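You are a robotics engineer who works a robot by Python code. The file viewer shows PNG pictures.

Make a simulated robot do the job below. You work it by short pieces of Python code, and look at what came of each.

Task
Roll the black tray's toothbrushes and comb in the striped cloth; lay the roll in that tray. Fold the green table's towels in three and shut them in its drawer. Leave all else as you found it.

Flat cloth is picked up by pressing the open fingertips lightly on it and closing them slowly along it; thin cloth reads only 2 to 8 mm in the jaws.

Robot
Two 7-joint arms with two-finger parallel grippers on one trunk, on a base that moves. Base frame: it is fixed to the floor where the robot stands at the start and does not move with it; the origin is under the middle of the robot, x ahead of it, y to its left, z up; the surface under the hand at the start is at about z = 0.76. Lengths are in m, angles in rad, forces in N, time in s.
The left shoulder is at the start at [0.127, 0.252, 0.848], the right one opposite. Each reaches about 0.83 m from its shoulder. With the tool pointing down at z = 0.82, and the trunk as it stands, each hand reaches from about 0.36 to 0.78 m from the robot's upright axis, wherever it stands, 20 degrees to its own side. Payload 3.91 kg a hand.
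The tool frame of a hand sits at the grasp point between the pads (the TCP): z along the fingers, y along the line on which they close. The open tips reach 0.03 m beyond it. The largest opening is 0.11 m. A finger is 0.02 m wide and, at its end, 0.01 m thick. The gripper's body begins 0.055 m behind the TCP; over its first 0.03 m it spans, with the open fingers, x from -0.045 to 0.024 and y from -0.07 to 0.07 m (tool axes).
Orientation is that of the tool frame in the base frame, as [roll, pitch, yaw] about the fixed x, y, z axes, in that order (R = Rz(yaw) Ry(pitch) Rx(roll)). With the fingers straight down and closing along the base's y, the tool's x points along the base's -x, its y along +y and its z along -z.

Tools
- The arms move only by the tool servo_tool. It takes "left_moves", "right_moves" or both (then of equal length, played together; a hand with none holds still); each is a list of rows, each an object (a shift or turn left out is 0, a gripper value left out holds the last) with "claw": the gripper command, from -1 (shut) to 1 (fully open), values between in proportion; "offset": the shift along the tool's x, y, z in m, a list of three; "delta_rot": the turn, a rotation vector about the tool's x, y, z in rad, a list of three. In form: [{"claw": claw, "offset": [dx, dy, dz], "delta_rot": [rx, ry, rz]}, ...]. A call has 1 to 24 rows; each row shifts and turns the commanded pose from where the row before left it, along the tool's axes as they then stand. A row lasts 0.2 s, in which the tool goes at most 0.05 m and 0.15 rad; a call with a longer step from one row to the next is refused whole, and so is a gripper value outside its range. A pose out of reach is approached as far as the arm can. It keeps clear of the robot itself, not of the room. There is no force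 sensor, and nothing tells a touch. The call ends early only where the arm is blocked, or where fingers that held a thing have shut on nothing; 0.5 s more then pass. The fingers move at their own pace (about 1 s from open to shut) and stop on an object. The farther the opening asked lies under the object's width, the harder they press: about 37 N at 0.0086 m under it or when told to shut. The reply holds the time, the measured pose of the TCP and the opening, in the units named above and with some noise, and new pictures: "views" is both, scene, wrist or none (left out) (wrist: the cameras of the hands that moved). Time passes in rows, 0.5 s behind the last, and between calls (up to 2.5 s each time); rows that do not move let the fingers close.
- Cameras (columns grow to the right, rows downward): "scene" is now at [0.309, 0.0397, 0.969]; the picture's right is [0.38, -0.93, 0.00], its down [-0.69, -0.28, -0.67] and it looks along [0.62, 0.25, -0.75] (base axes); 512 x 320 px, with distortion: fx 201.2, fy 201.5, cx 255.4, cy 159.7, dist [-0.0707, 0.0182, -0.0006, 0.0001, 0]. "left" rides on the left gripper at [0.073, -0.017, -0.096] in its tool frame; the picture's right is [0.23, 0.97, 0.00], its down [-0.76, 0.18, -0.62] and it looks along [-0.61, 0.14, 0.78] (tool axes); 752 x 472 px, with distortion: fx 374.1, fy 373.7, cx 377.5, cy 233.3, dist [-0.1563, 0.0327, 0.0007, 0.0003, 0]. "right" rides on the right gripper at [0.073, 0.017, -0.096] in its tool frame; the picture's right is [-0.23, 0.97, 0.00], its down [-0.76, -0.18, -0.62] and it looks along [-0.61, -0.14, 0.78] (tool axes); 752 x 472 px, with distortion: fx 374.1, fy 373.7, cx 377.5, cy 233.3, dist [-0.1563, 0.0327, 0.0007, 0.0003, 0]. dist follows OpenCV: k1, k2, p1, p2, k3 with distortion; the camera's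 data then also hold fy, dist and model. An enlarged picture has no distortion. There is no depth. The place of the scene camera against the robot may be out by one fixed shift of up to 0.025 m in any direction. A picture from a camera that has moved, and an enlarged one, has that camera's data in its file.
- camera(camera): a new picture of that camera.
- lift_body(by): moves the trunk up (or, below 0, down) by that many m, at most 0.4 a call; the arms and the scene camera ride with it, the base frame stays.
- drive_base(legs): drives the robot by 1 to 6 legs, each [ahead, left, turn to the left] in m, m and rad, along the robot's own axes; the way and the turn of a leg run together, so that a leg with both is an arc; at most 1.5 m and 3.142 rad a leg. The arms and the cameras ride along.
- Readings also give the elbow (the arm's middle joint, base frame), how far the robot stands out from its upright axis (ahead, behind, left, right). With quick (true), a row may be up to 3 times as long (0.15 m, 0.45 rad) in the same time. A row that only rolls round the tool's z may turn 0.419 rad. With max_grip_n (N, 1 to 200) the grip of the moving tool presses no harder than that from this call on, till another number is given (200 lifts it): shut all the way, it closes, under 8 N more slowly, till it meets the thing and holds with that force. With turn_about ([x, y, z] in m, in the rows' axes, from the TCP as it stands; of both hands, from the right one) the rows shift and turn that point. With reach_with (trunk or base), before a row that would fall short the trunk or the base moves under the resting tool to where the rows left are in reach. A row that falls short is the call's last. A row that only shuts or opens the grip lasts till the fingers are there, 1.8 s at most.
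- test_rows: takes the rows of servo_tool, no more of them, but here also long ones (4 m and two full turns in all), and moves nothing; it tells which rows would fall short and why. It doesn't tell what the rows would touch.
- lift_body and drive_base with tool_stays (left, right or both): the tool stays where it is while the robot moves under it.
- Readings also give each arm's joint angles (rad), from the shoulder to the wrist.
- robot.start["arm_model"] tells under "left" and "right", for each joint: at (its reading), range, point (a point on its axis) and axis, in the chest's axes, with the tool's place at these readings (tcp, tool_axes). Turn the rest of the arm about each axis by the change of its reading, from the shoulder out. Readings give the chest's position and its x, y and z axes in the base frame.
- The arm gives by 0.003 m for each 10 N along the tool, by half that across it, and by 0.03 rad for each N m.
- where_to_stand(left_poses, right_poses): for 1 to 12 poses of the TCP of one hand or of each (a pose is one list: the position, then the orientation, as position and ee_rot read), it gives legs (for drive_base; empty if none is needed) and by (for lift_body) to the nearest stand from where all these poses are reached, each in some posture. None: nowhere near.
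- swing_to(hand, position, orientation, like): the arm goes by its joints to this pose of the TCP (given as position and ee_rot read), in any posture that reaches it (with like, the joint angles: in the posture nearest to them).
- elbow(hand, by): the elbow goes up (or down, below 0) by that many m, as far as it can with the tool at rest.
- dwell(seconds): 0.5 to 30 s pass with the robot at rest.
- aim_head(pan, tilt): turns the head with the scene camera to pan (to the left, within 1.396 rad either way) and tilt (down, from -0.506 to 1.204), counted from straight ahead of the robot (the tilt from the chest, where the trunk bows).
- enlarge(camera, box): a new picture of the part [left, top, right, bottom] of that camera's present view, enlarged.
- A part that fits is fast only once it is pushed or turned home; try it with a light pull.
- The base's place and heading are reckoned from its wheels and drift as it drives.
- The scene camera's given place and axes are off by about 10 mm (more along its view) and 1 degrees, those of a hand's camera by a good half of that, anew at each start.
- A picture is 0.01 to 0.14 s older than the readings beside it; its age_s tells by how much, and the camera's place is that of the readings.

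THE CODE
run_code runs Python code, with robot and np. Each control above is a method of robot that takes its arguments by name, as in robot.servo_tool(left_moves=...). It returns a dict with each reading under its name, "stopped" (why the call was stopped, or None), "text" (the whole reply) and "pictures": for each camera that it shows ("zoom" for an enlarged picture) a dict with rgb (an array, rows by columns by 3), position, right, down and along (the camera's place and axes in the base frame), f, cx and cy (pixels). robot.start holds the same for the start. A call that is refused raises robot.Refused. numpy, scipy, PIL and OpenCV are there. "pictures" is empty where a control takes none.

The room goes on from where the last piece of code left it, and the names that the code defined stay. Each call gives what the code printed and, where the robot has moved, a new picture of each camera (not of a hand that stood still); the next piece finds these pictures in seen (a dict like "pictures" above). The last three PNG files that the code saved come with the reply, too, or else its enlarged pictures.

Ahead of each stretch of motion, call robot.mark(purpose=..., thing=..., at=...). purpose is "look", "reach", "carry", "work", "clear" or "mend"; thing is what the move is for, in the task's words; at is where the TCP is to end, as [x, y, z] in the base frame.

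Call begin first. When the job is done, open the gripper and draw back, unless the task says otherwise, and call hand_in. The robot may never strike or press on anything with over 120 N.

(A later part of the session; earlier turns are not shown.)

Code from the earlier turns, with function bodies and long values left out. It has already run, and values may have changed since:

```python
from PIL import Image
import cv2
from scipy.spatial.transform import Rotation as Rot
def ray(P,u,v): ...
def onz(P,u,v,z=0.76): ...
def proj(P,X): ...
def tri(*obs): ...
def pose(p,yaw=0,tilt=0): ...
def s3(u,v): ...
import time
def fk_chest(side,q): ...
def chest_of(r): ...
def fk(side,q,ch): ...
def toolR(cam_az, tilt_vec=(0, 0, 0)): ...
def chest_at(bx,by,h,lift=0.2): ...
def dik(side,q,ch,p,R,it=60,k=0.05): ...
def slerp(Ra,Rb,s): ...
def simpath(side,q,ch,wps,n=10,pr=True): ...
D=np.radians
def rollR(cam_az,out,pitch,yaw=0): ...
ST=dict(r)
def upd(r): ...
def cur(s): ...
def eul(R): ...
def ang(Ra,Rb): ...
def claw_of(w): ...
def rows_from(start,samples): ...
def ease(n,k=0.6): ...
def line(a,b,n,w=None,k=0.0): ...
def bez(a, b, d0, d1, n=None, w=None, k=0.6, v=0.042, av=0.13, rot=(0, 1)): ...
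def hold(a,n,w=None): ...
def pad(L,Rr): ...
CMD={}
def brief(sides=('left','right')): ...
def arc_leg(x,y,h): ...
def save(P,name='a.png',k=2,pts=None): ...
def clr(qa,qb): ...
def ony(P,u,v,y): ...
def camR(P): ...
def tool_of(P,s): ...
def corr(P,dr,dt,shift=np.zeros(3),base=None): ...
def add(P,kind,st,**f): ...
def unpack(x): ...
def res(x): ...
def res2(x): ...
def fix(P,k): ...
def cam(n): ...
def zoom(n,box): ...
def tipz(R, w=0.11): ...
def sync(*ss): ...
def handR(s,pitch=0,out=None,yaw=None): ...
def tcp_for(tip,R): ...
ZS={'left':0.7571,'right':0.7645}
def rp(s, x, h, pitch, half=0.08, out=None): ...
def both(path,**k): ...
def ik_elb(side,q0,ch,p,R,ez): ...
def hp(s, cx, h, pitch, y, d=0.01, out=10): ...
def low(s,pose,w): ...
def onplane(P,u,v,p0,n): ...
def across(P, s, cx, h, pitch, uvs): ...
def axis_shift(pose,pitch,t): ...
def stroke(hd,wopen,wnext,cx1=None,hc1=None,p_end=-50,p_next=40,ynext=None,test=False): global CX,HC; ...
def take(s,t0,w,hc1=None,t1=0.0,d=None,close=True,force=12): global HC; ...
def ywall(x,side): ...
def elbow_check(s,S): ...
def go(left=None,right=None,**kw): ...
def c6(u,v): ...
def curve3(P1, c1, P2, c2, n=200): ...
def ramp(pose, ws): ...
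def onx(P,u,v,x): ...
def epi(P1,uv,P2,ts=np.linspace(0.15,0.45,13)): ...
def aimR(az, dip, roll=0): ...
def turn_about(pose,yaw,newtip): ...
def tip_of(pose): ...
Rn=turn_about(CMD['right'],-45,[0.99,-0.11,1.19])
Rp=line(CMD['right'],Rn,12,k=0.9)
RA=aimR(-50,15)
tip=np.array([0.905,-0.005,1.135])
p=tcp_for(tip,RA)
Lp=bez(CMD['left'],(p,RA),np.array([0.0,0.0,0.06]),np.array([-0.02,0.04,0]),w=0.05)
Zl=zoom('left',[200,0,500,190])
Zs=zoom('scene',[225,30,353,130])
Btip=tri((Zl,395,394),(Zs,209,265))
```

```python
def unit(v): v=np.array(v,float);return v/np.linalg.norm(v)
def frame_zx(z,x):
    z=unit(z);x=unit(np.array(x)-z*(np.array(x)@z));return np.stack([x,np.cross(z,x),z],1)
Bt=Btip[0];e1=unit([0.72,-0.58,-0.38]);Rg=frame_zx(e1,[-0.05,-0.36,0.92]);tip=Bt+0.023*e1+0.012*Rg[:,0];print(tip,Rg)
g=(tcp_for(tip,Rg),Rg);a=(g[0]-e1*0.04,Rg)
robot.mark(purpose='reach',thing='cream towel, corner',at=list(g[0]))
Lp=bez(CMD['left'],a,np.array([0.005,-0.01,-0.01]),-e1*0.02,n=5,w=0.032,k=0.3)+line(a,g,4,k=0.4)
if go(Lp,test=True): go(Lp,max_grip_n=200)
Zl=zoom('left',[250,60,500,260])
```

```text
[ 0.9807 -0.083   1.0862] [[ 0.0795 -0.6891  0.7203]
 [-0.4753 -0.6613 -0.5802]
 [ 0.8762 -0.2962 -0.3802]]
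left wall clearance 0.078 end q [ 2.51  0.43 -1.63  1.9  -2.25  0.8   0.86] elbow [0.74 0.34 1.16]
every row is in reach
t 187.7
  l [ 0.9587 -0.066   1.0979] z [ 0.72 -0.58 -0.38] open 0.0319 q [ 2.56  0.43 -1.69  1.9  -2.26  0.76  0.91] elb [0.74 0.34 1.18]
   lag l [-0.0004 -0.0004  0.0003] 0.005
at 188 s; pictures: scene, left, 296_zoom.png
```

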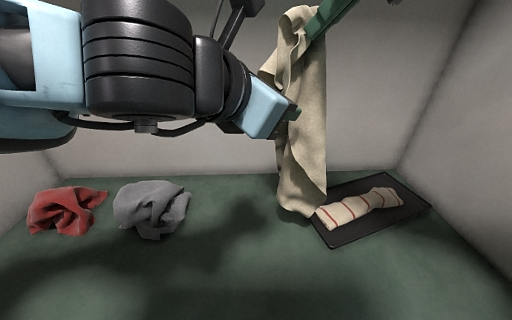

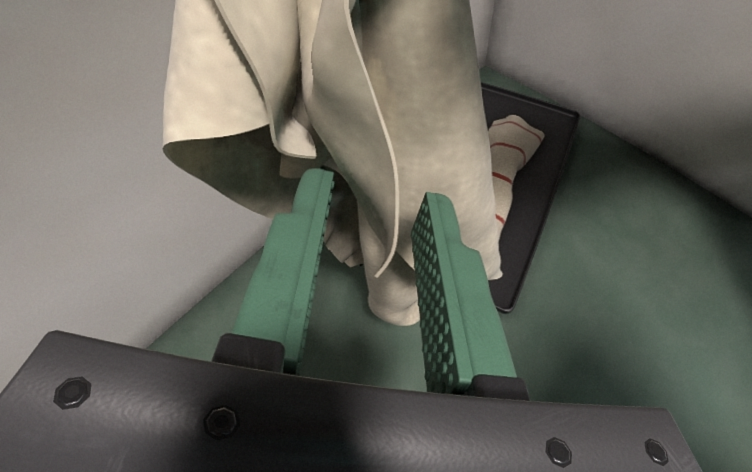

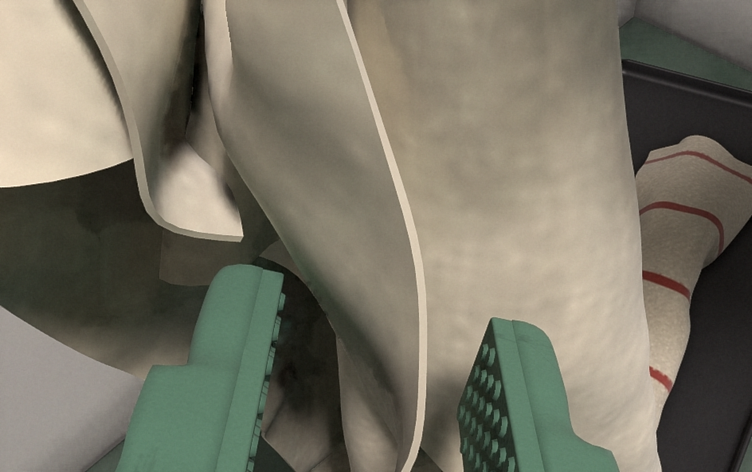

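```python
robot.mark(purpose='work',thing='cream towel, spreading',at=[0.93,0.02,1.28])
go(left=[(g[0],Rg,0.0)],max_grip_n=200)
if ST['left_opening']>0.0003:
    RH2=aimR(-60,40);e=(tcp_for([0.945,-0.01,1.25],RH2),RH2)
    Lp=bez(CMD['left'],e,np.array([-0.04,0.04,0.02]),np.array([-0.01,0.02,-0.05]),n=8)
    if go(Lp,test=True): go(Lp)
```

```text
t 188.8
  l [ 0.9588 -0.0656  1.0977] z [ 0.72 -0.58 -0.38] open 0.0020 q [ 2.56  0.43 -1.69  1.9  -2.26  0.76  0.91] elb [0.74 0.34 1.18]
   lag l [-0.0003 -0.      0.0001] 0.006
left wall clearance 0.127 end q [ 2.75  0.46 -1.42  1.37 -1.06  1.19 -0.01] elbow [0.7  0.35 1.23]
every row is in reach
t 191.2
  l [0.9334 0.0088 1.2689] z [ 0.38 -0.66 -0.64] open 0.0020 q [ 2.7   0.45 -1.35  1.37 -1.11  1.22  0.  ] elb [0.71 0.35 1.23]
   lag l [-0.0001 -0.0011 -0.0004] 0.004
at 191 s; pictures: scene, left
```

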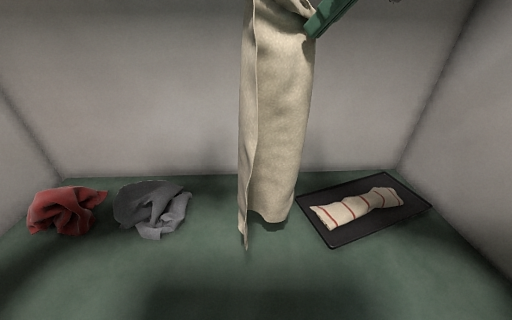

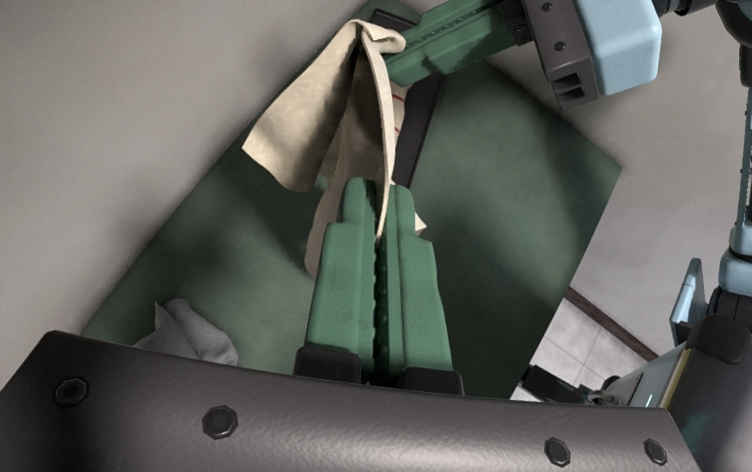

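```python
robot.mark(purpose='reach',thing='cream towel, second corner',at=[0.86,-0.15,1.05])
c=CMD['right'];Rp=[(c[0],c[1],0.05)]
RA=aimR(50,15);e=(tcp_for([0.89,-0.145,1.04],RA),RA)
Rp+=bez(c,e,-c[1][:,2]*0.06+np.array([0,-0.05,0]),np.array([-0.02,-0.05,0.03]),n=9,w=0.05)
if go(right=Rp,test=True): go(right=Rp)
Pa=cam('scene');time.sleep(0);Pb=cam('scene')
```

```text
right wall clearance -0.061 end q [ 2.18  1.26 -1.43  2.44 -2.22  0.52  0.82] elbow [ 0.63 -0.59  1.06]
TOO NEAR THE WALL
at 191 s; pictures: none, as the robot has not moved
```

```python
robot.mark(purpose='work',thing='cream towel, spreading',at=list(CMD['left'][0]))
r=upd(robot.drive_base(legs=[arc_leg(0.28,-0.035,D(3.5))],tool_stays='both'));print(r['stopped'],ST['robot x, y, heading']);sync();brief()
robot.mark(purpose='reach',thing='cream towel, second corner',at=[0.89,-0.15,1.05])
c=CMD['right'];Rp=[(c[0],c[1],0.05)]
RA=aimR(55,15);e=(tcp_for([0.90,-0.14,1.05],RA),RA)
Rp+=bez(c,e,-c[1][:,2]*0.06+np.array([0,-0.05,0]),np.array([-0.02,-0.05,0.03]),n=9,w=0.05)
if go(right=Rp,test=True): go(right=Rp)
```

```text
None [0.2768, -0.039, 0.059]
  l [0.9353 0.0082 1.2682] z [ 0.38 -0.66 -0.65] open 0.0020 q [ 2.65  0.13 -1.33  0.67 -1.1   1.35 -0.4 ] elb [0.63 0.25 1.22]
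  r [ 0.9757 -0.1242  1.2131] z [ 0.5   0.51 -0.7 ] open 0.0018 q [ 2.6   0.43 -1.43  1.01 -1.31  1.27 -0.06] elb [ 0.66 -0.38  1.2 ]
right wall clearance -0.017 end q [ 2.11  1.05 -1.37  1.96 -1.54  0.43  0.02] elbow [ 0.58 -0.55  1.05]
TOO NEAR THE WALL
at 195 s; pictures: scene
```

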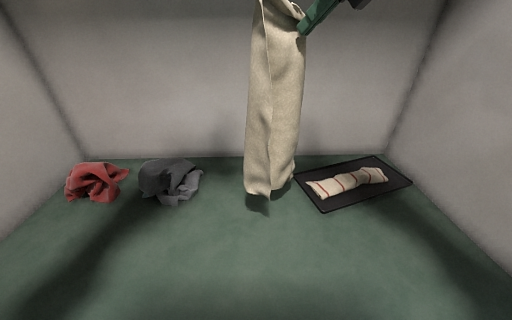

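```python
c=CMD['right'];Rp=[(c[0],c[1],0.05)]
RA=aimR(42,25);e=(tcp_for([0.915,-0.125,1.15],RA),RA)
Rp+=bez(c,e,-c[1][:,2]*0.04,np.array([0,-0.01,0.04]),n=6,w=0.05)
if go(right=Rp,test=True):
    go(right=Rp);upd(robot.dwell(seconds=1.0))
    Zs=zoom('scene',[150,0,370,240]);save(Zs,'a.png',2)
```

```text
right wall clearance 0.027 end q [ 2.49  0.86 -1.43  1.84 -1.7   0.84  0.49] elbow [ 0.61 -0.5   1.14]
every row is in reach
t 198.6
  r [ 0.8941 -0.1434  1.1625] z [ 0.67  0.61 -0.42] open 0.0504 q [ 2.49  0.87 -1.44  1.84 -1.7   0.83  0.49] elb [ 0.61 -0.5   1.14]
   lag r [-0.0007 -0.0002 -0.0002] 0.004
at 200 s; pictures: scene, right, a.png
```

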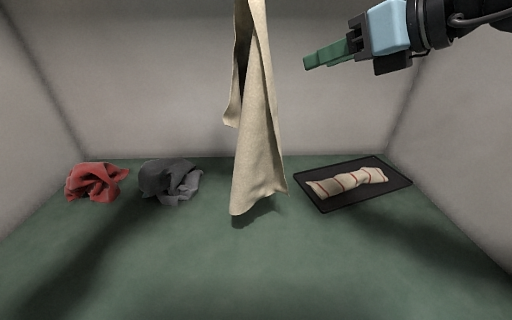

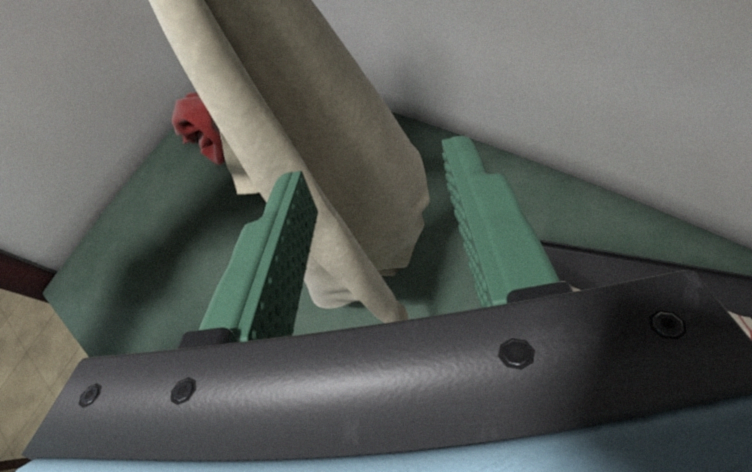

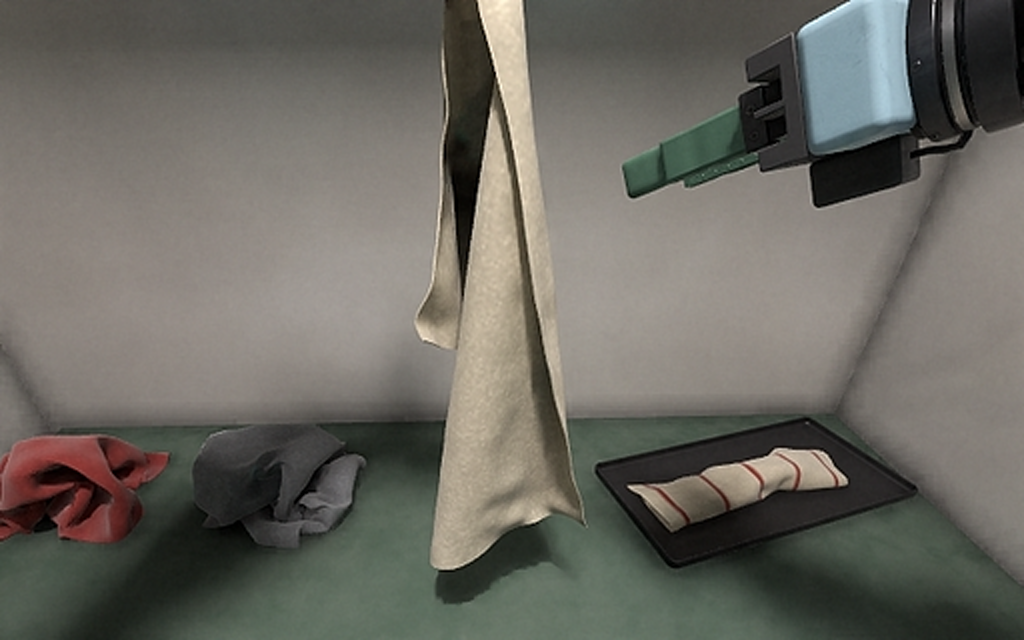

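```python
Zr=zoom('right',[190,110,470,340]);save(Zr,'a.png',1)
Za=zoom('scene',[205,90,269,140]);Zb=zoom('scene',[220,165,310,230])
save(Za,'b.png',1);save(Zb,'c.png',2)
Ll=cam('left');Image.fromarray(np.hstack([Ll['rgb'][:,150:650],np.pad(Za['rgb'],((0,152),(0,0),(0,0)))])).save('b.png')
```

```text
at 203 s; pictures: a.png, c.png, b.png
```

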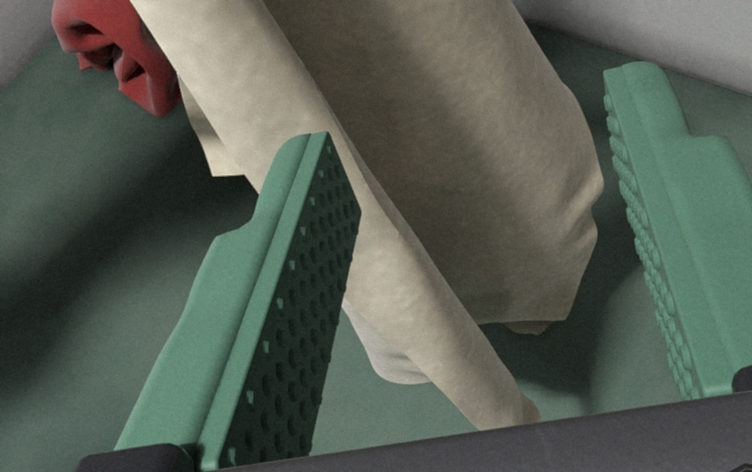

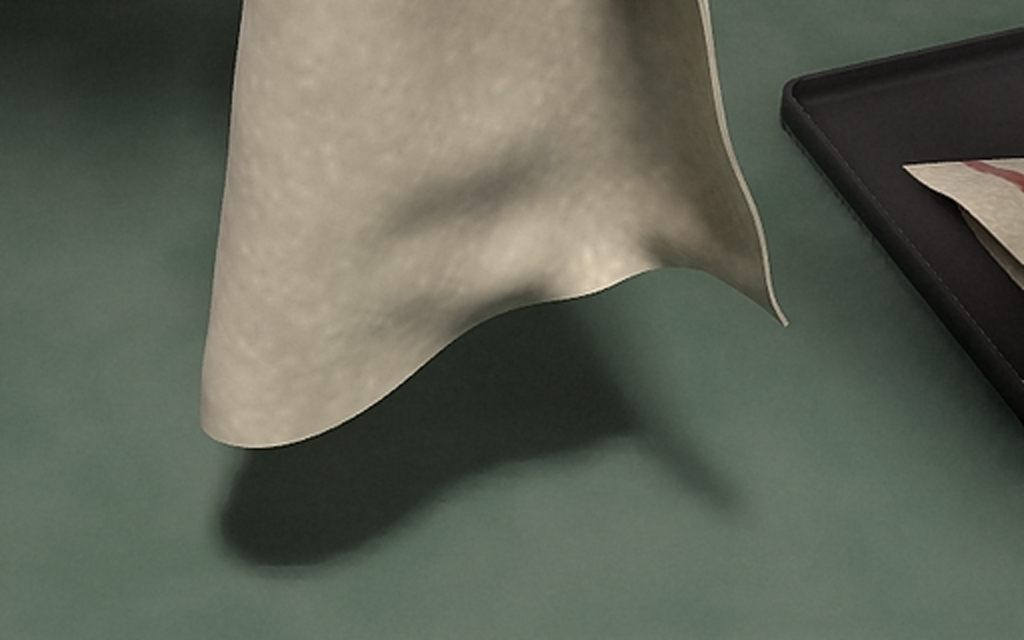

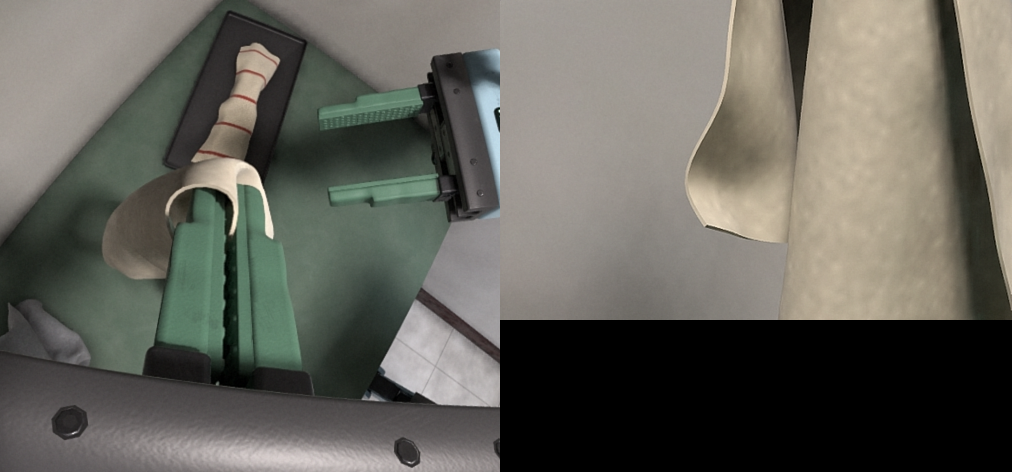

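```python
At=tri((Za,207,226),(Zr,212,176));print('A',At)
X,U=epi(Zb,(393,162),Zr,np.linspace(0.40,0.58,10));print(np.round(np.c_[X,U],3))
curve3(Za,[(240,235),(280,242)],Zr,[(212,176),(245,175),(290,175)])
curve3(Za,[(188,185),(205,135),(222,100)],Zr,[(212,176),(200,145),(185,110),(178,75),(165,50)])
print(tip_of(cur('left')))
```

```text
A (array([0.8941, 0.0214, 1.0451]), [0.0013, 0.0013])
[[  0.839  -0.102   0.919 448.455 520.006]
 [  0.853  -0.105   0.905 478.288 502.74 ]
 [  0.867  -0.109   0.891 505.816 486.809]
 [  0.881  -0.113   0.877 531.297 472.062]
 [  0.894  -0.116   0.863 554.951 458.372]
 [  0.908  -0.12    0.849 576.967 445.631]
 [  0.922  -0.124   0.835 597.51  433.741]
 [  0.936  -0.127   0.821 616.723 422.622]
 [  0.95   -0.131   0.807 634.731 412.2  ]
 [  0.964  -0.135   0.793 651.644 402.412]]
(240, 235) (array([0.9077, 0.0129, 1.035 ]), [0.0, 0.0])
(280, 242) (array([0.9137, 0.0029, 1.0315]), [0.0018, 0.0018])
(188, 185) (array([0.899 , 0.0259, 1.0542]), [0.0, 0.0])
(205, 135) (array([0.901 , 0.0204, 1.0683]), [0.0, 0.0])
(222, 100) (array([0.9017, 0.0152, 1.0781]), [0.0, 0.0])
[ 0.9468 -0.0116  1.2487]
at 203 s; pictures: none, as the robot has not moved
```

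```python
robot.mark(purpose='reach',thing='cream towel, second corner',at=[0.83,0.0,1.06])
RL2=aimR(15,42);Ln=(tcp_for([0.90,0.055,1.25],RL2),RL2)
Lp=line(CMD['left'],Ln,15,k=0.9)
RA=aimR(35,25);e=(tcp_for([0.80,-0.04,1.075],RA),RA)
Rp=bez(CMD['right'],e,np.array([-0.04,0.0,0.0]),np.array([0,-0.04,0.01]),n=12,w=0.036)
if go(Lp,Rp,test=True):
    go(Lp,Rp)
```

```text
left wall clearance 0.212 end q [ 2.92  0.15 -1.65  1.19 -1.66  1.6   1.18] elbow [0.58 0.25 1.29]
right wall clearance 0.018 end q [ 2.43  0.7  -1.45  2.31 -2.26  1.17  1.28] elbow [ 0.65 -0.46  1.13]
TOO NEAR THE WALL
at 203 s; pictures: none, as the robot has not moved
```

```python
e=(tcp_for([0.805,-0.035,1.075],RA),RA)
Rp=bez(CMD['right'],e,np.array([-0.02,0.03,0.0]),np.array([0.01,-0.02,0.02]),n=14,w=0.036,rot=(0,0.7))
if go(Lp,Rp,test=True):
    go(Lp,Rp)
```

```text
left wall clearance 0.212 end q [ 2.92  0.15 -1.65  1.19 -1.66  1.6   1.18] elbow [0.58 0.25 1.29]
right wall clearance 0.029 end q [ 2.42  0.69 -1.45  2.29 -2.26  1.17  1.27] elbow [ 0.65 -0.46  1.13]
every row is in reach
t 206.1
  l [0.8785 0.0496 1.2702] z [ 0.72  0.19 -0.67] open 0.0020 q [ 2.8   0.14 -1.45  1.18 -1.84  1.72  1.16] elb [0.6  0.25 1.26]
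  r [ 0.7824 -0.0511  1.0875] z [ 0.75  0.52 -0.42] open 0.0363 q [ 2.49  0.69 -1.52  2.29 -2.27  1.12  1.32] elb [ 0.64 -0.46  1.15]
   lag l [0.     0.0004 0.0001] 0.004
   lag r [-0.0003 -0.0005 -0.0002] 0.005
at 206 s; pictures: scene, right, left
```

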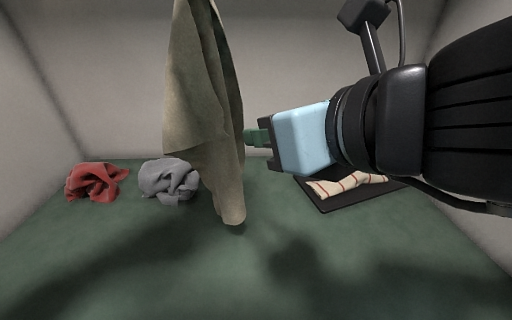

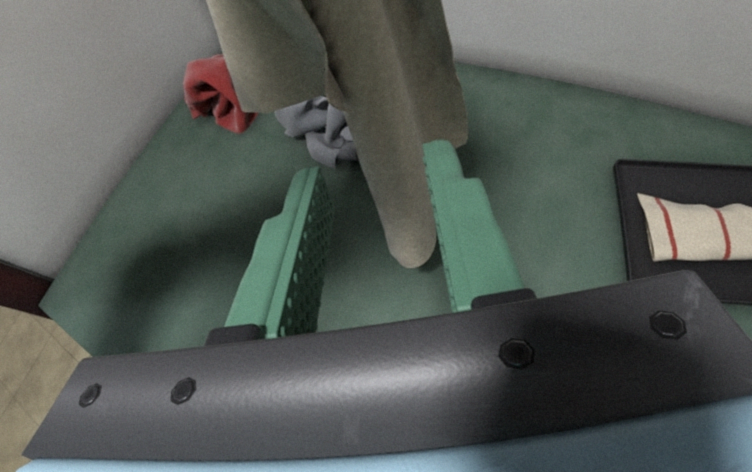

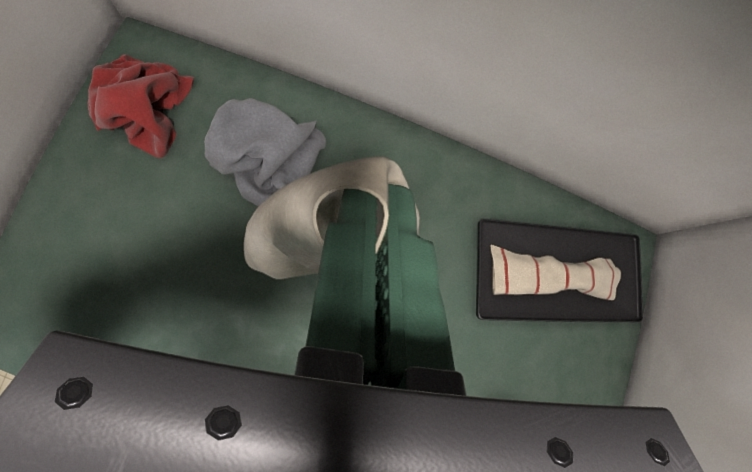

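```python
Zs=zoom('scene',[140,60,290,190]);save(Zs,'a.png',2)
Zr=zoom('right',[180,0,440,170]);save(Zr,'b.png',1)
```

```text
at 209 s; pictures: a.png, b.png
```

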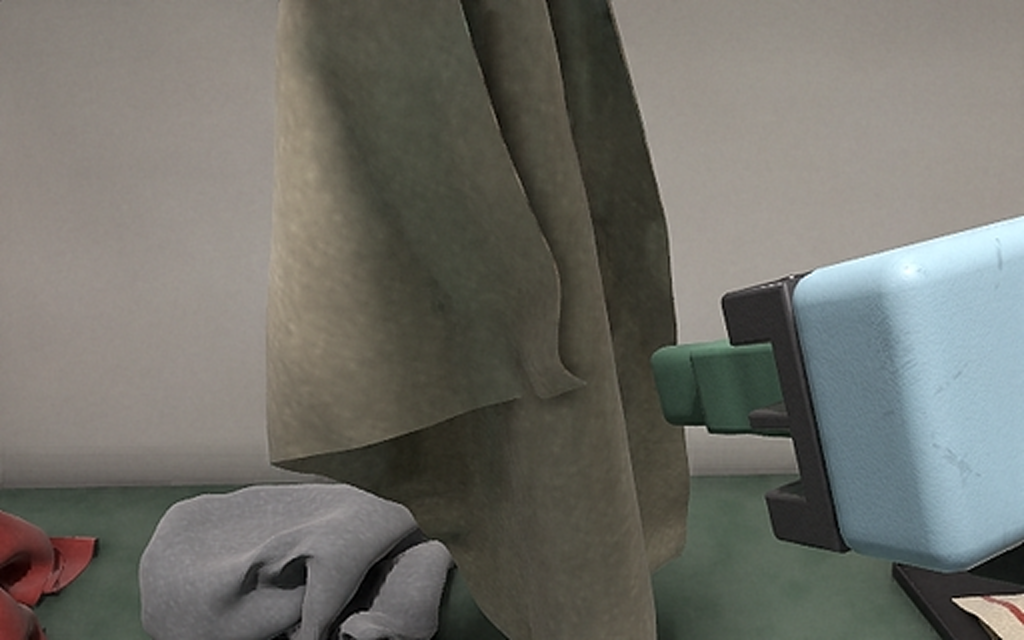

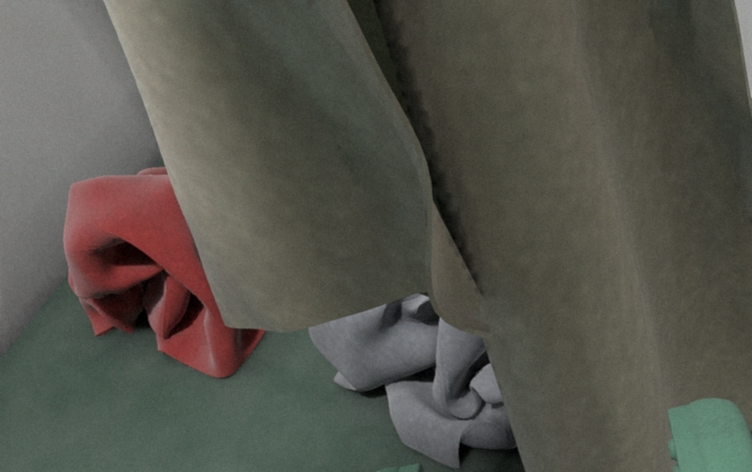

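```python
def enh(P,name,k=1):
    im=P['rgb'].astype(np.float32);lo,hi=np.percentile(im,1),np.percentile(im,97)
    im=np.clip((im-lo)/(hi-lo),0,1)**0.8*255;im=cv2.resize(im.astype(np.uint8),None,fx=k,fy=k,interpolation=cv2.INTER_CUBIC);Image.fromarray(im).save(name)
print('A',tri((Zs,293,191.5),(Zr,487,335)))
print('side');curve3(Zs,[(272,199),(260,199),(230,207),(200,217),(136,231)],Zr,[(487,335),(450,325),(428,295),(380,306),(300,330),(225,325)])
print('up');curve3(Zs,[(281,180),(279,140),(270,112),(250,65),(232,10)],Zr,[(487,335),(484,295),(455,245),(432,200),(420,140),(385,75),(348,0)])
Za=zoom('scene',[195,105,259,150]);enh(Za,'a.png',2)
Zb=zoom('right',[290,40,400,135]);enh(Zb,'b.png',1)
```

```text
A (array([0.8484, 0.0157, 1.0451]), [0.0003, 0.0003])
side
(272, 199) (array([0.8558, 0.0318, 1.0348]), [0.0, 0.0])
(260, 199) (array([0.8599, 0.0411, 1.0324]), [0.0, 0.0])
(230, 207) (array([0.8701, 0.0664, 1.0195]), [0.0, 0.0])
(200, 217) (array([0.8574, 0.0854, 1.0182]), [0.0, 0.0])
(136, 231) (array([0.8527, 0.1318, 1.0076]), [0.0009, 0.0009])
up
(281, 180) (array([0.8598, 0.025 , 1.0476]), [0.0, 0.0])
(279, 140) (array([0.8559, 0.0233, 1.0782]), [0.0001, 0.0001])
(270, 112) (array([0.8602, 0.0283, 1.0951]), [0.0001, 0.0001])
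(250, 65) (array([0.8618, 0.0346, 1.1157]), [0.0084, 0.0084])
(232, 10) (array([0.8482, 0.0293, 1.1362]), [0.0229, 0.0229])
at 210 s; pictures: a.png, b.png
```

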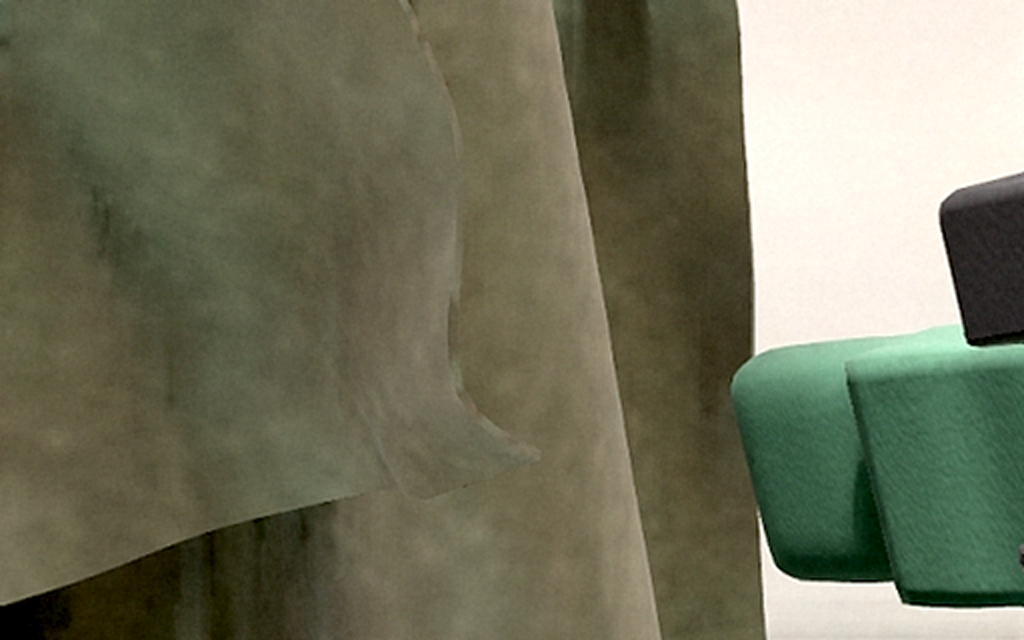

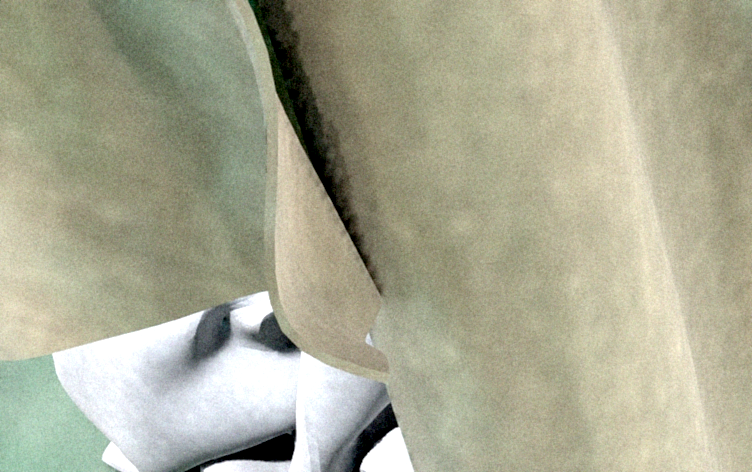

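```python
print('fold right',tri((Zs,306,190),(Zr,648,330)),tri((Zs,296,120),(Zr,610,150)),tri((Zs,318,260),(Zr,668,440)))
print(Zr['position'],Zs['position'])
for uv in((487,335),(484,295),(505,400),(648,330)): print(uv,onz(Zr,*uv,1.045),onz(Zr,*uv,1.02))
print(onz(Zs,306,190,1.045))
print('tip',tri((Za,269,228),(Zb,388,378)))
curve3(Zb,[(340,364),(290,335),(272,270),(268,170),(262,80),(235,5)],Za,[(269,228),(245,215),(229,195),(226,165),(230,120),(227,60),(205,5)])
```

```text
fold right (array([0.8878, 0.0053, 1.0192]), [0.0085, 0.0085]) (array([0.8906, 0.0095, 1.071 ]), [0.0105, 0.0105]) (array([0.8952, 0.005 , 0.9534]), [0.0005, 0.0005])
[ 0.7458 -0.0967  1.1888] [ 0.5618 -0.0283  1.198 ]
(487, 335) [0.8487 0.0161 1.045 ] [0.8666 0.0357 1.02  ]
(484, 295) [0.8589 0.0232 1.045 ] [0.8786 0.0441 1.02  ]
(505, 400) [0.8342 0.0025 1.045 ] [0.8496 0.0198 1.02  ]
(648, 330) [ 0.8612 -0.0181  1.045 ] [ 0.8813 -0.0044  1.02  ]
[0.8506 0.007  1.045 ]
tip (array([0.8474, 0.0158, 1.0454]), [0.0001, 0.0001])
(340, 364) (array([0.8447, 0.0197, 1.0494]), [0.0, 0.0])
(290, 335) (array([0.8423, 0.0228, 1.0554]), [0.0, 0.0])
(272, 270) (array([0.8445, 0.0236, 1.0627]), [0.0, 0.0])
(268, 170) (array([0.8488, 0.0227, 1.0727]), [0.0, 0.0])
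(262, 80) (array([0.8532, 0.0232, 1.08  ]), [0.0, 0.0])
(235, 5) (array([0.8552, 0.0248, 1.0867]), [0.0, 0.0])
at 210 s; pictures: none, as the robot has not moved
```

```python
e1=unit([0.34,0.84,-0.42]);Rg=frame_zx(e1,[0.03,0.3,0.95]);tip=np.array([0.8515,0.0385,1.046])
g=(tcp_for(tip,Rg),Rg);a=(g[0]-e1*0.042,Rg)
robot.mark(purpose='reach',thing='cream towel, second corner',at=list(g[0]))
Rp=bez(CMD['right'],a,np.array([0.01,0.0,0.0]),-e1*0.02,n=6,w=0.025,k=0.3)+line(a,g,4,k=0.4)
if go(right=Rp,test=True): go(right=Rp)
Zr=zoom('right',[260,70,500,290]);enh(Zr,'a.png')
```

```text
right wall clearance 0.053 end q [ 2.37  0.61 -1.6   1.85 -1.58  0.49  0.16] elbow [ 0.67 -0.43  1.12]
every row is in reach
t 212.1
  r [0.8414 0.014  1.0575] z [ 0.34  0.84 -0.42] open 0.0253 q [ 2.39  0.61 -1.63  1.85 -1.58  0.48  0.16] elb [ 0.67 -0.43  1.12]
   lag r [ 0.0001  0.0007 -0.0011] 0.003
at 212 s; pictures: scene, right, a.png
```

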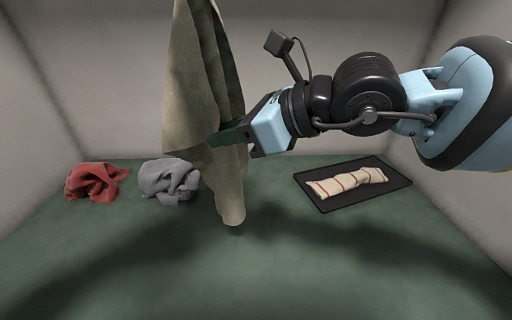

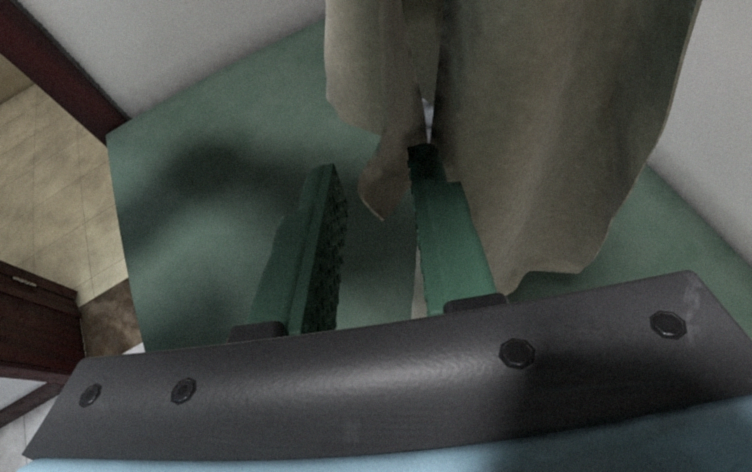

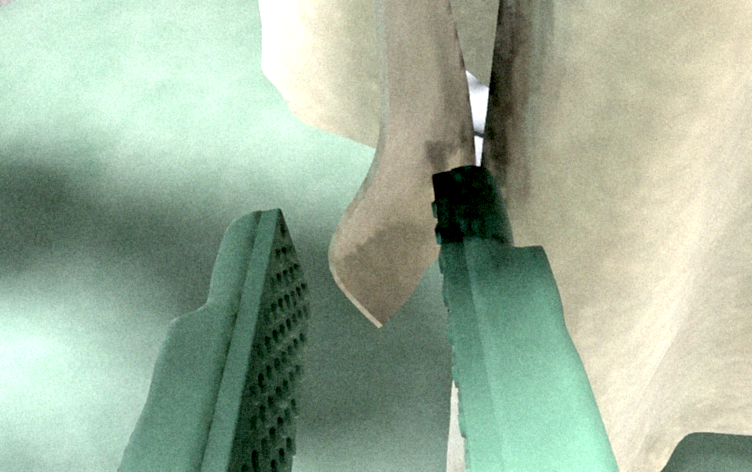

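```python
p=g[0]+e1*0.006
go(right=[(p,Rg,None),(p,Rg,0.0)],max_grip_n=200)
YAW=D(3.7);YC=-0.02
def two(xc,z,half,dip,pitch=0,yc=None):
    # both hands on an edge along the table's width, tips at z; fingers point inward and down by dip, then pitch about the edge
    yc=YC if yc is None else yc;o={}
    for s,sg in(('left',1),('right',-1)):
        R=handR(s,D(pitch),D(90-dip));tip=np.array([xc-sg*half*np.sin(YAW),yc+sg*half*np.cos(YAW),z+(ZS[s]-0.761)])
        o[s]=(tcp_for(tip,R),R)
    return o
if ST['right_opening']>0.0008:
    robot.mark(purpose='work',thing='cream towel, spreading',at=[0.80,-0.13,1.24])
    T=two(0.80,1.21,0.092,50,pitch=-10)
    Lp=bez(CMD['left'],T['left'],np.array([0,0.02,0]),np.array([0.02,0.0,0.01]),n=16)
    Rp=bez(CMD['right'],T['right'],np.array([-0.03,-0.04,0.03]),np.array([0,0,-0.04]),n=16)
    print([round(np.linalg.norm(tip_of(a)-tip_of(b)),3) for a,b in zip(Lp,Rp)])
    if go(Lp,Rp,test=True): go(Lp,Rp)
```

```text
t 213.4
  r [0.8428 0.0185 1.0556] z [ 0.34  0.84 -0.42] open 0.0020 q [ 2.39  0.6  -1.63  1.84 -1.59  0.47  0.17] elb [ 0.67 -0.43  1.12]
   lag r [-0.0005  0.0002 -0.0005] 0.003
[np.float64(0.209), np.float64(0.205), np.float64(0.198), np.float64(0.19), np.float64(0.182), np.float64(0.174), np.float64(0.168), np.float64(0.163), np.float64(0.16), np.float64(0.161), np.float64(0.163), np.float64(0.168), np.float64(0.173), np.float64(0.179), np.float64(0.182), np.float64(0.184)]
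left wall clearance 0.121 end q [ 2.45  0.54 -0.99  1.45 -1.15  1.62 -0.47] elbow [0.62 0.38 1.16]
right wall clearance 0.059 end q [ 2.64  0.65 -1.29  1.42 -0.93  1.51 -0.62] elbow [ 0.63 -0.45  1.2 ]
every row is in reach
t 217.4
  l [0.7888 0.0902 1.2285] z [ 0.17 -0.64 -0.75] open 0.0020 q [ 2.45  0.54 -1.    1.44 -1.14  1.61 -0.47] elb [0.62 0.39 1.16]
  r [ 0.8031 -0.1308  1.2358] z [ 0.09  0.65 -0.76] open 0.0020 q [ 2.67  0.65 -1.34  1.41 -0.9   1.49 -0.63] elb [ 0.63 -0.45  1.2 ]
   lag l [-0.     -0.0006 -0.0002] 0.006
   lag r [-0.0001  0.0005 -0.0003] 0.007
at 217 s; pictures: scene, right, left
```

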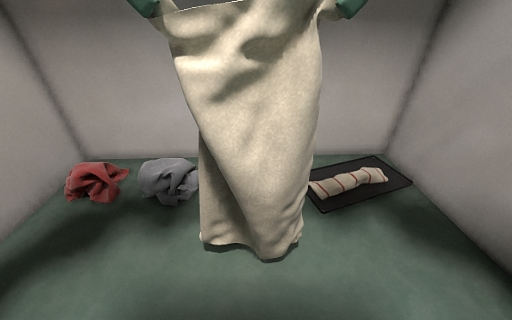

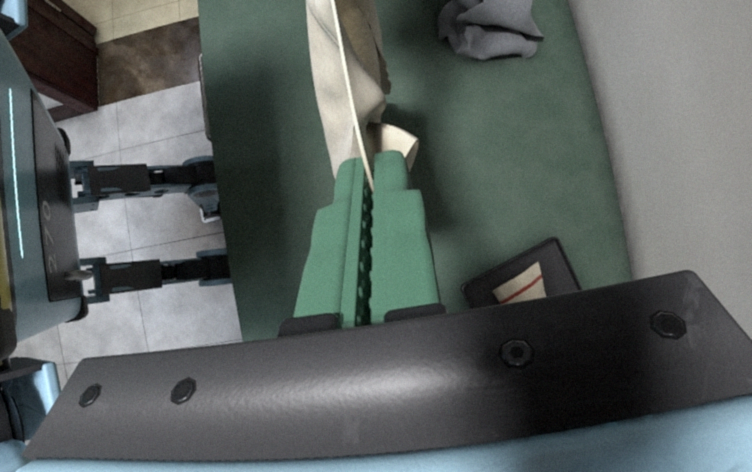

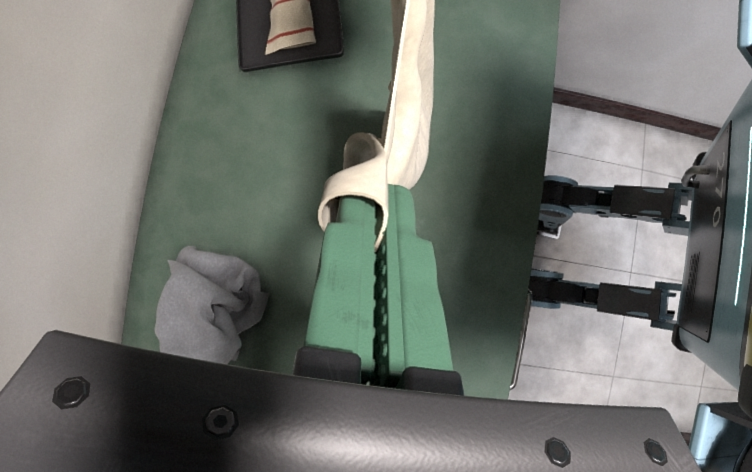

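```python
r=upd(robot.aim_head(pan=0.0,tilt=0.42))
Ps=cam('scene');save(Ps,'a.png',3)
Zl=zoom('left',[270,90,490,280]);save(Zl,'b.png',1)
Zs=zoom('scene',[105,10,225,100]);save(Zs,'c.png',2)
```

```text
at 222 s; pictures: scene, a.png, b.png, c.png
```

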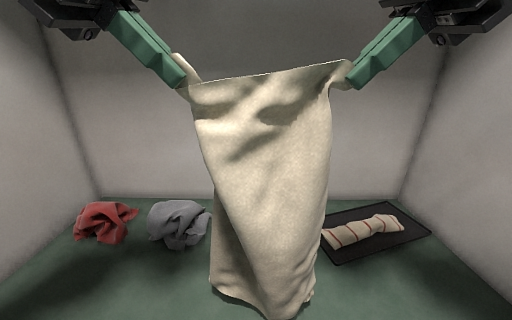

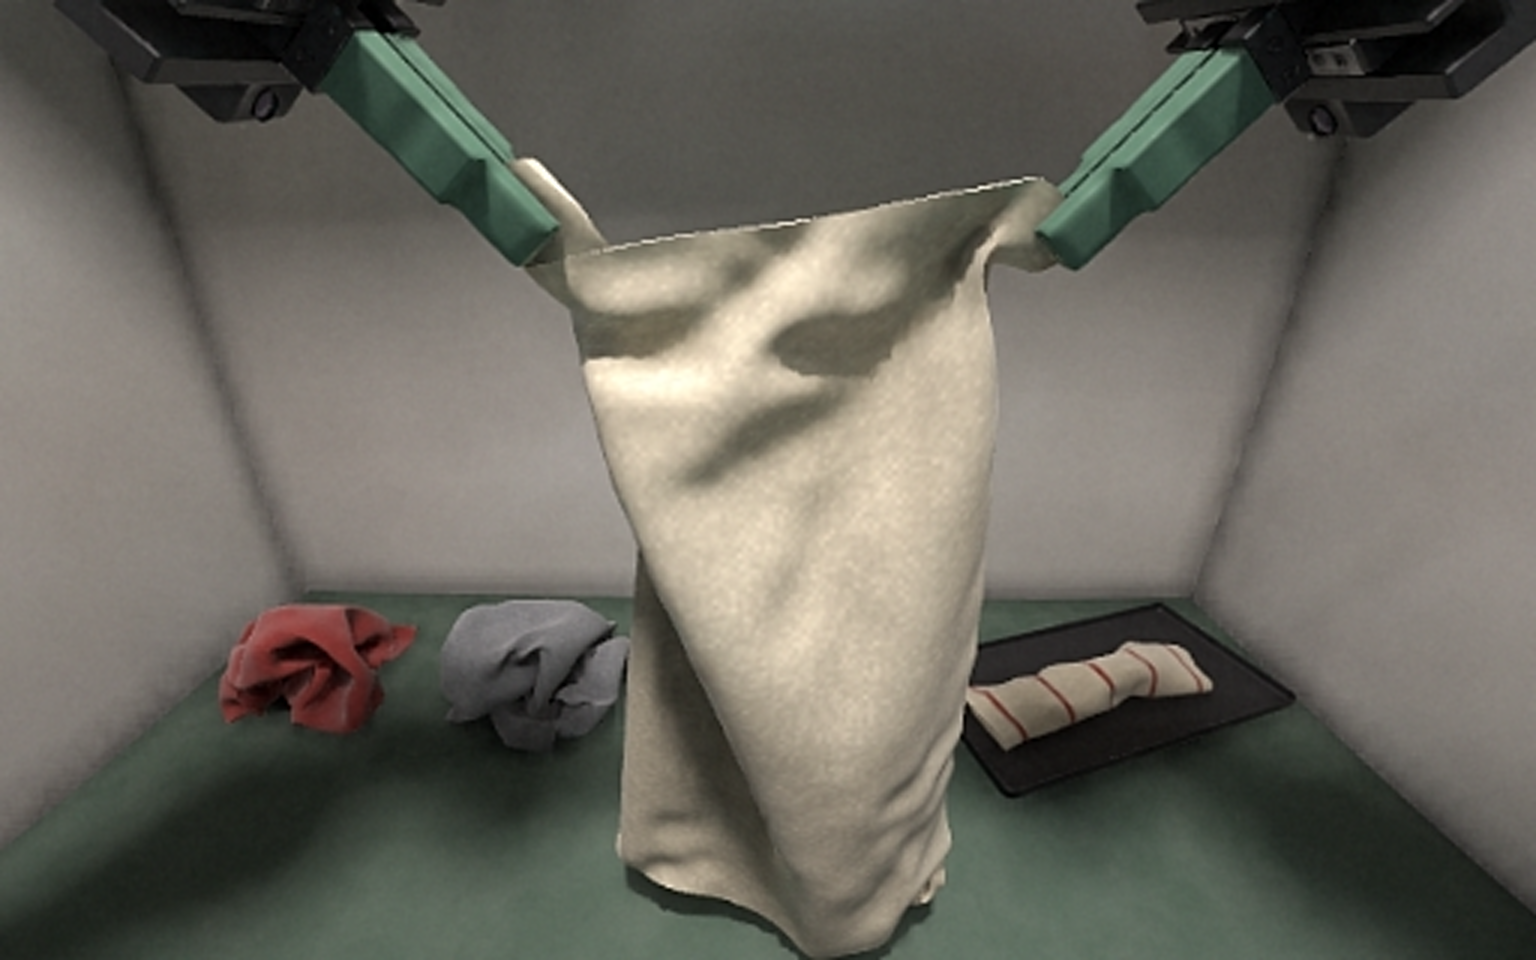

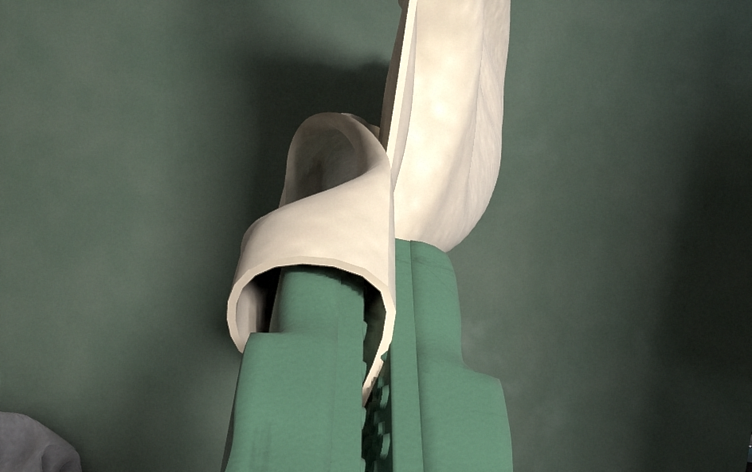

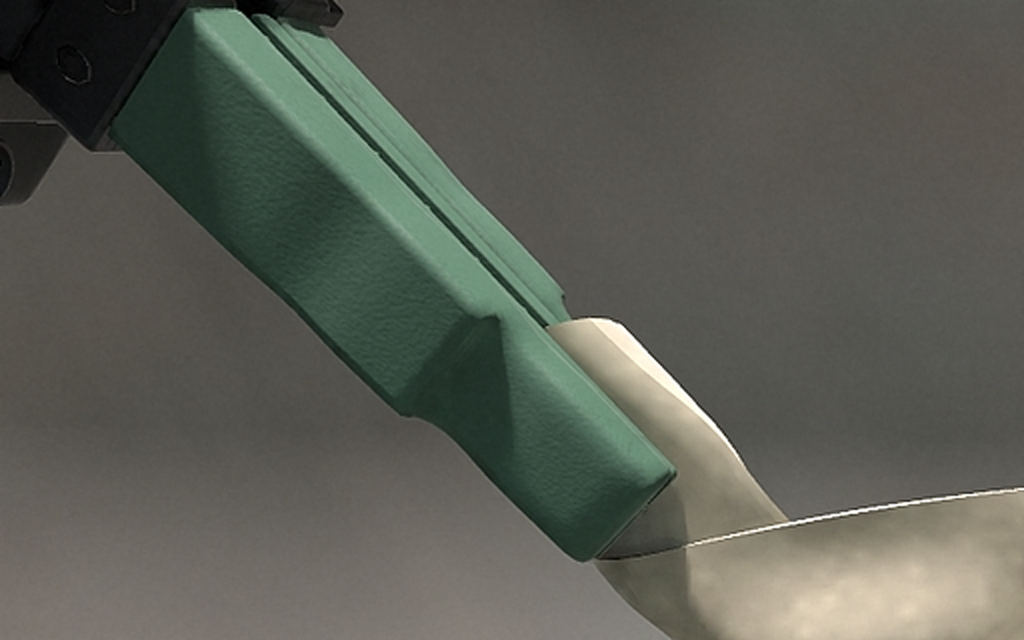

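```python
robot.mark(purpose='mend',thing='cream towel, twisted corner',at=[0.84,0.0,0.98])
Rv=handR('right',0,D(5));Rn=(tcp_for([0.84,-0.085,1.15],Rv),Rv)
Rl=aimR(-75,25);Ln=(tcp_for([0.84,-0.02,0.985],Rl),Rl)
Rp=line(CMD['right'],Rn,12,k=0.6);Lp=bez(CMD['left'],Ln,np.array([0,0,-0.07]),np.array([0,0.05,0.03]),n=12)
print([round(float(np.linalg.norm(tip_of(a)-tip_of(b))),3) for a,b in zip(Lp,Rp)])
Lp+=[(Ln[0],Rl,0.03)]+line(Ln,(Ln[0]-Rl[:,2]*0.07+np.array([0,0,-0.03]),Rl),4,k=0.5)
if go(Lp,Rp,test=True): go(Lp,Rp)
```

```text
[0.183, 0.18, 0.178, 0.175, 0.173, 0.172, 0.173, 0.174, 0.176, 0.178, 0.178, 0.177]
left wall clearance 0.059 end q [ 1.77  0.78 -1.01  1.87 -1.29  0.87 -0.47] elbow [0.57 0.45 0.98]
right wall clearance 0.087 end q [ 2.73  0.22 -1.57  0.99 -1.08  1.91 -0.69] elbow [ 0.65 -0.31  1.24]
every row is in reach
t 225.8
  l [0.8172 0.0673 0.997 ] z [ 0.23 -0.88 -0.42] open 0.0299 q [ 1.76  0.77 -0.99  1.87 -1.3   0.88 -0.47] elb [0.57 0.45 0.97]
  r [ 0.8405 -0.0874  1.1793] z [-0.    0.09 -1.  ] open 0.0020 q [ 2.73  0.22 -1.58  1.   -1.07  1.9  -0.68] elb [ 0.65 -0.31  1.24]
   lag l [ 0.0007 -0.0002 -0.0003] 0.004
   lag r [ 0.0003  0.0002 -0.0006] 0.005
at 226 s; pictures: scene, right, left
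```

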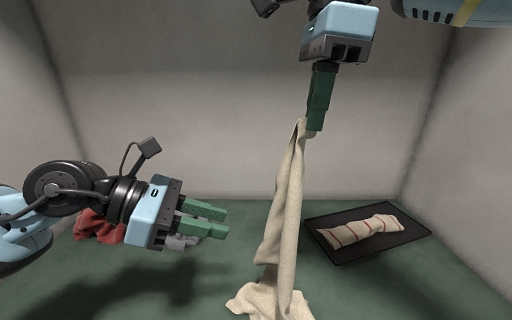

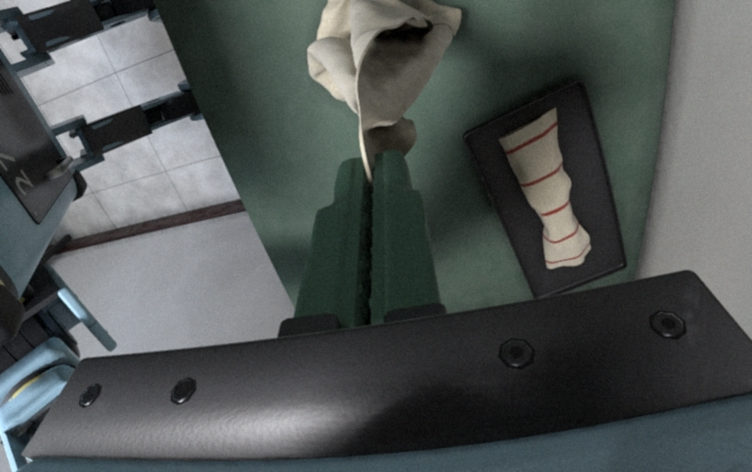

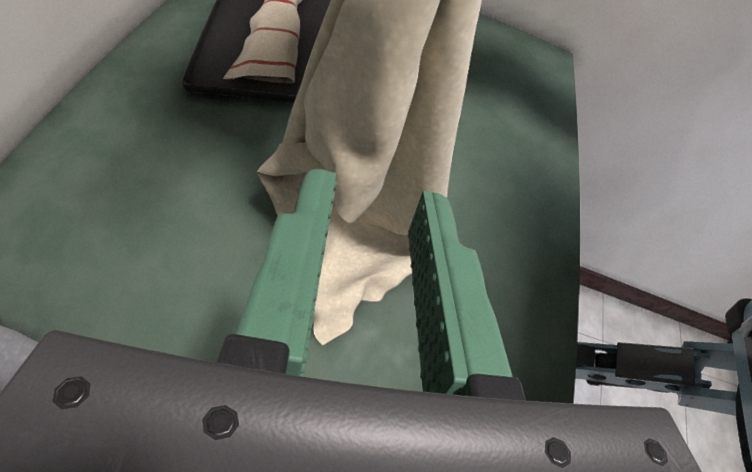

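```python
Zs=zoom('scene',[215,170,345,300]);enh(Zs,'a.png',2)
Zl=zoom('left',[230,20,490,260]);enh(Zl,'b.png',1)
Zr=zoom('right',[280,0,480,170]);enh(Zr,'c.png',1)
```

```text
at 227 s; pictures: a.png, b.png, c.png
```

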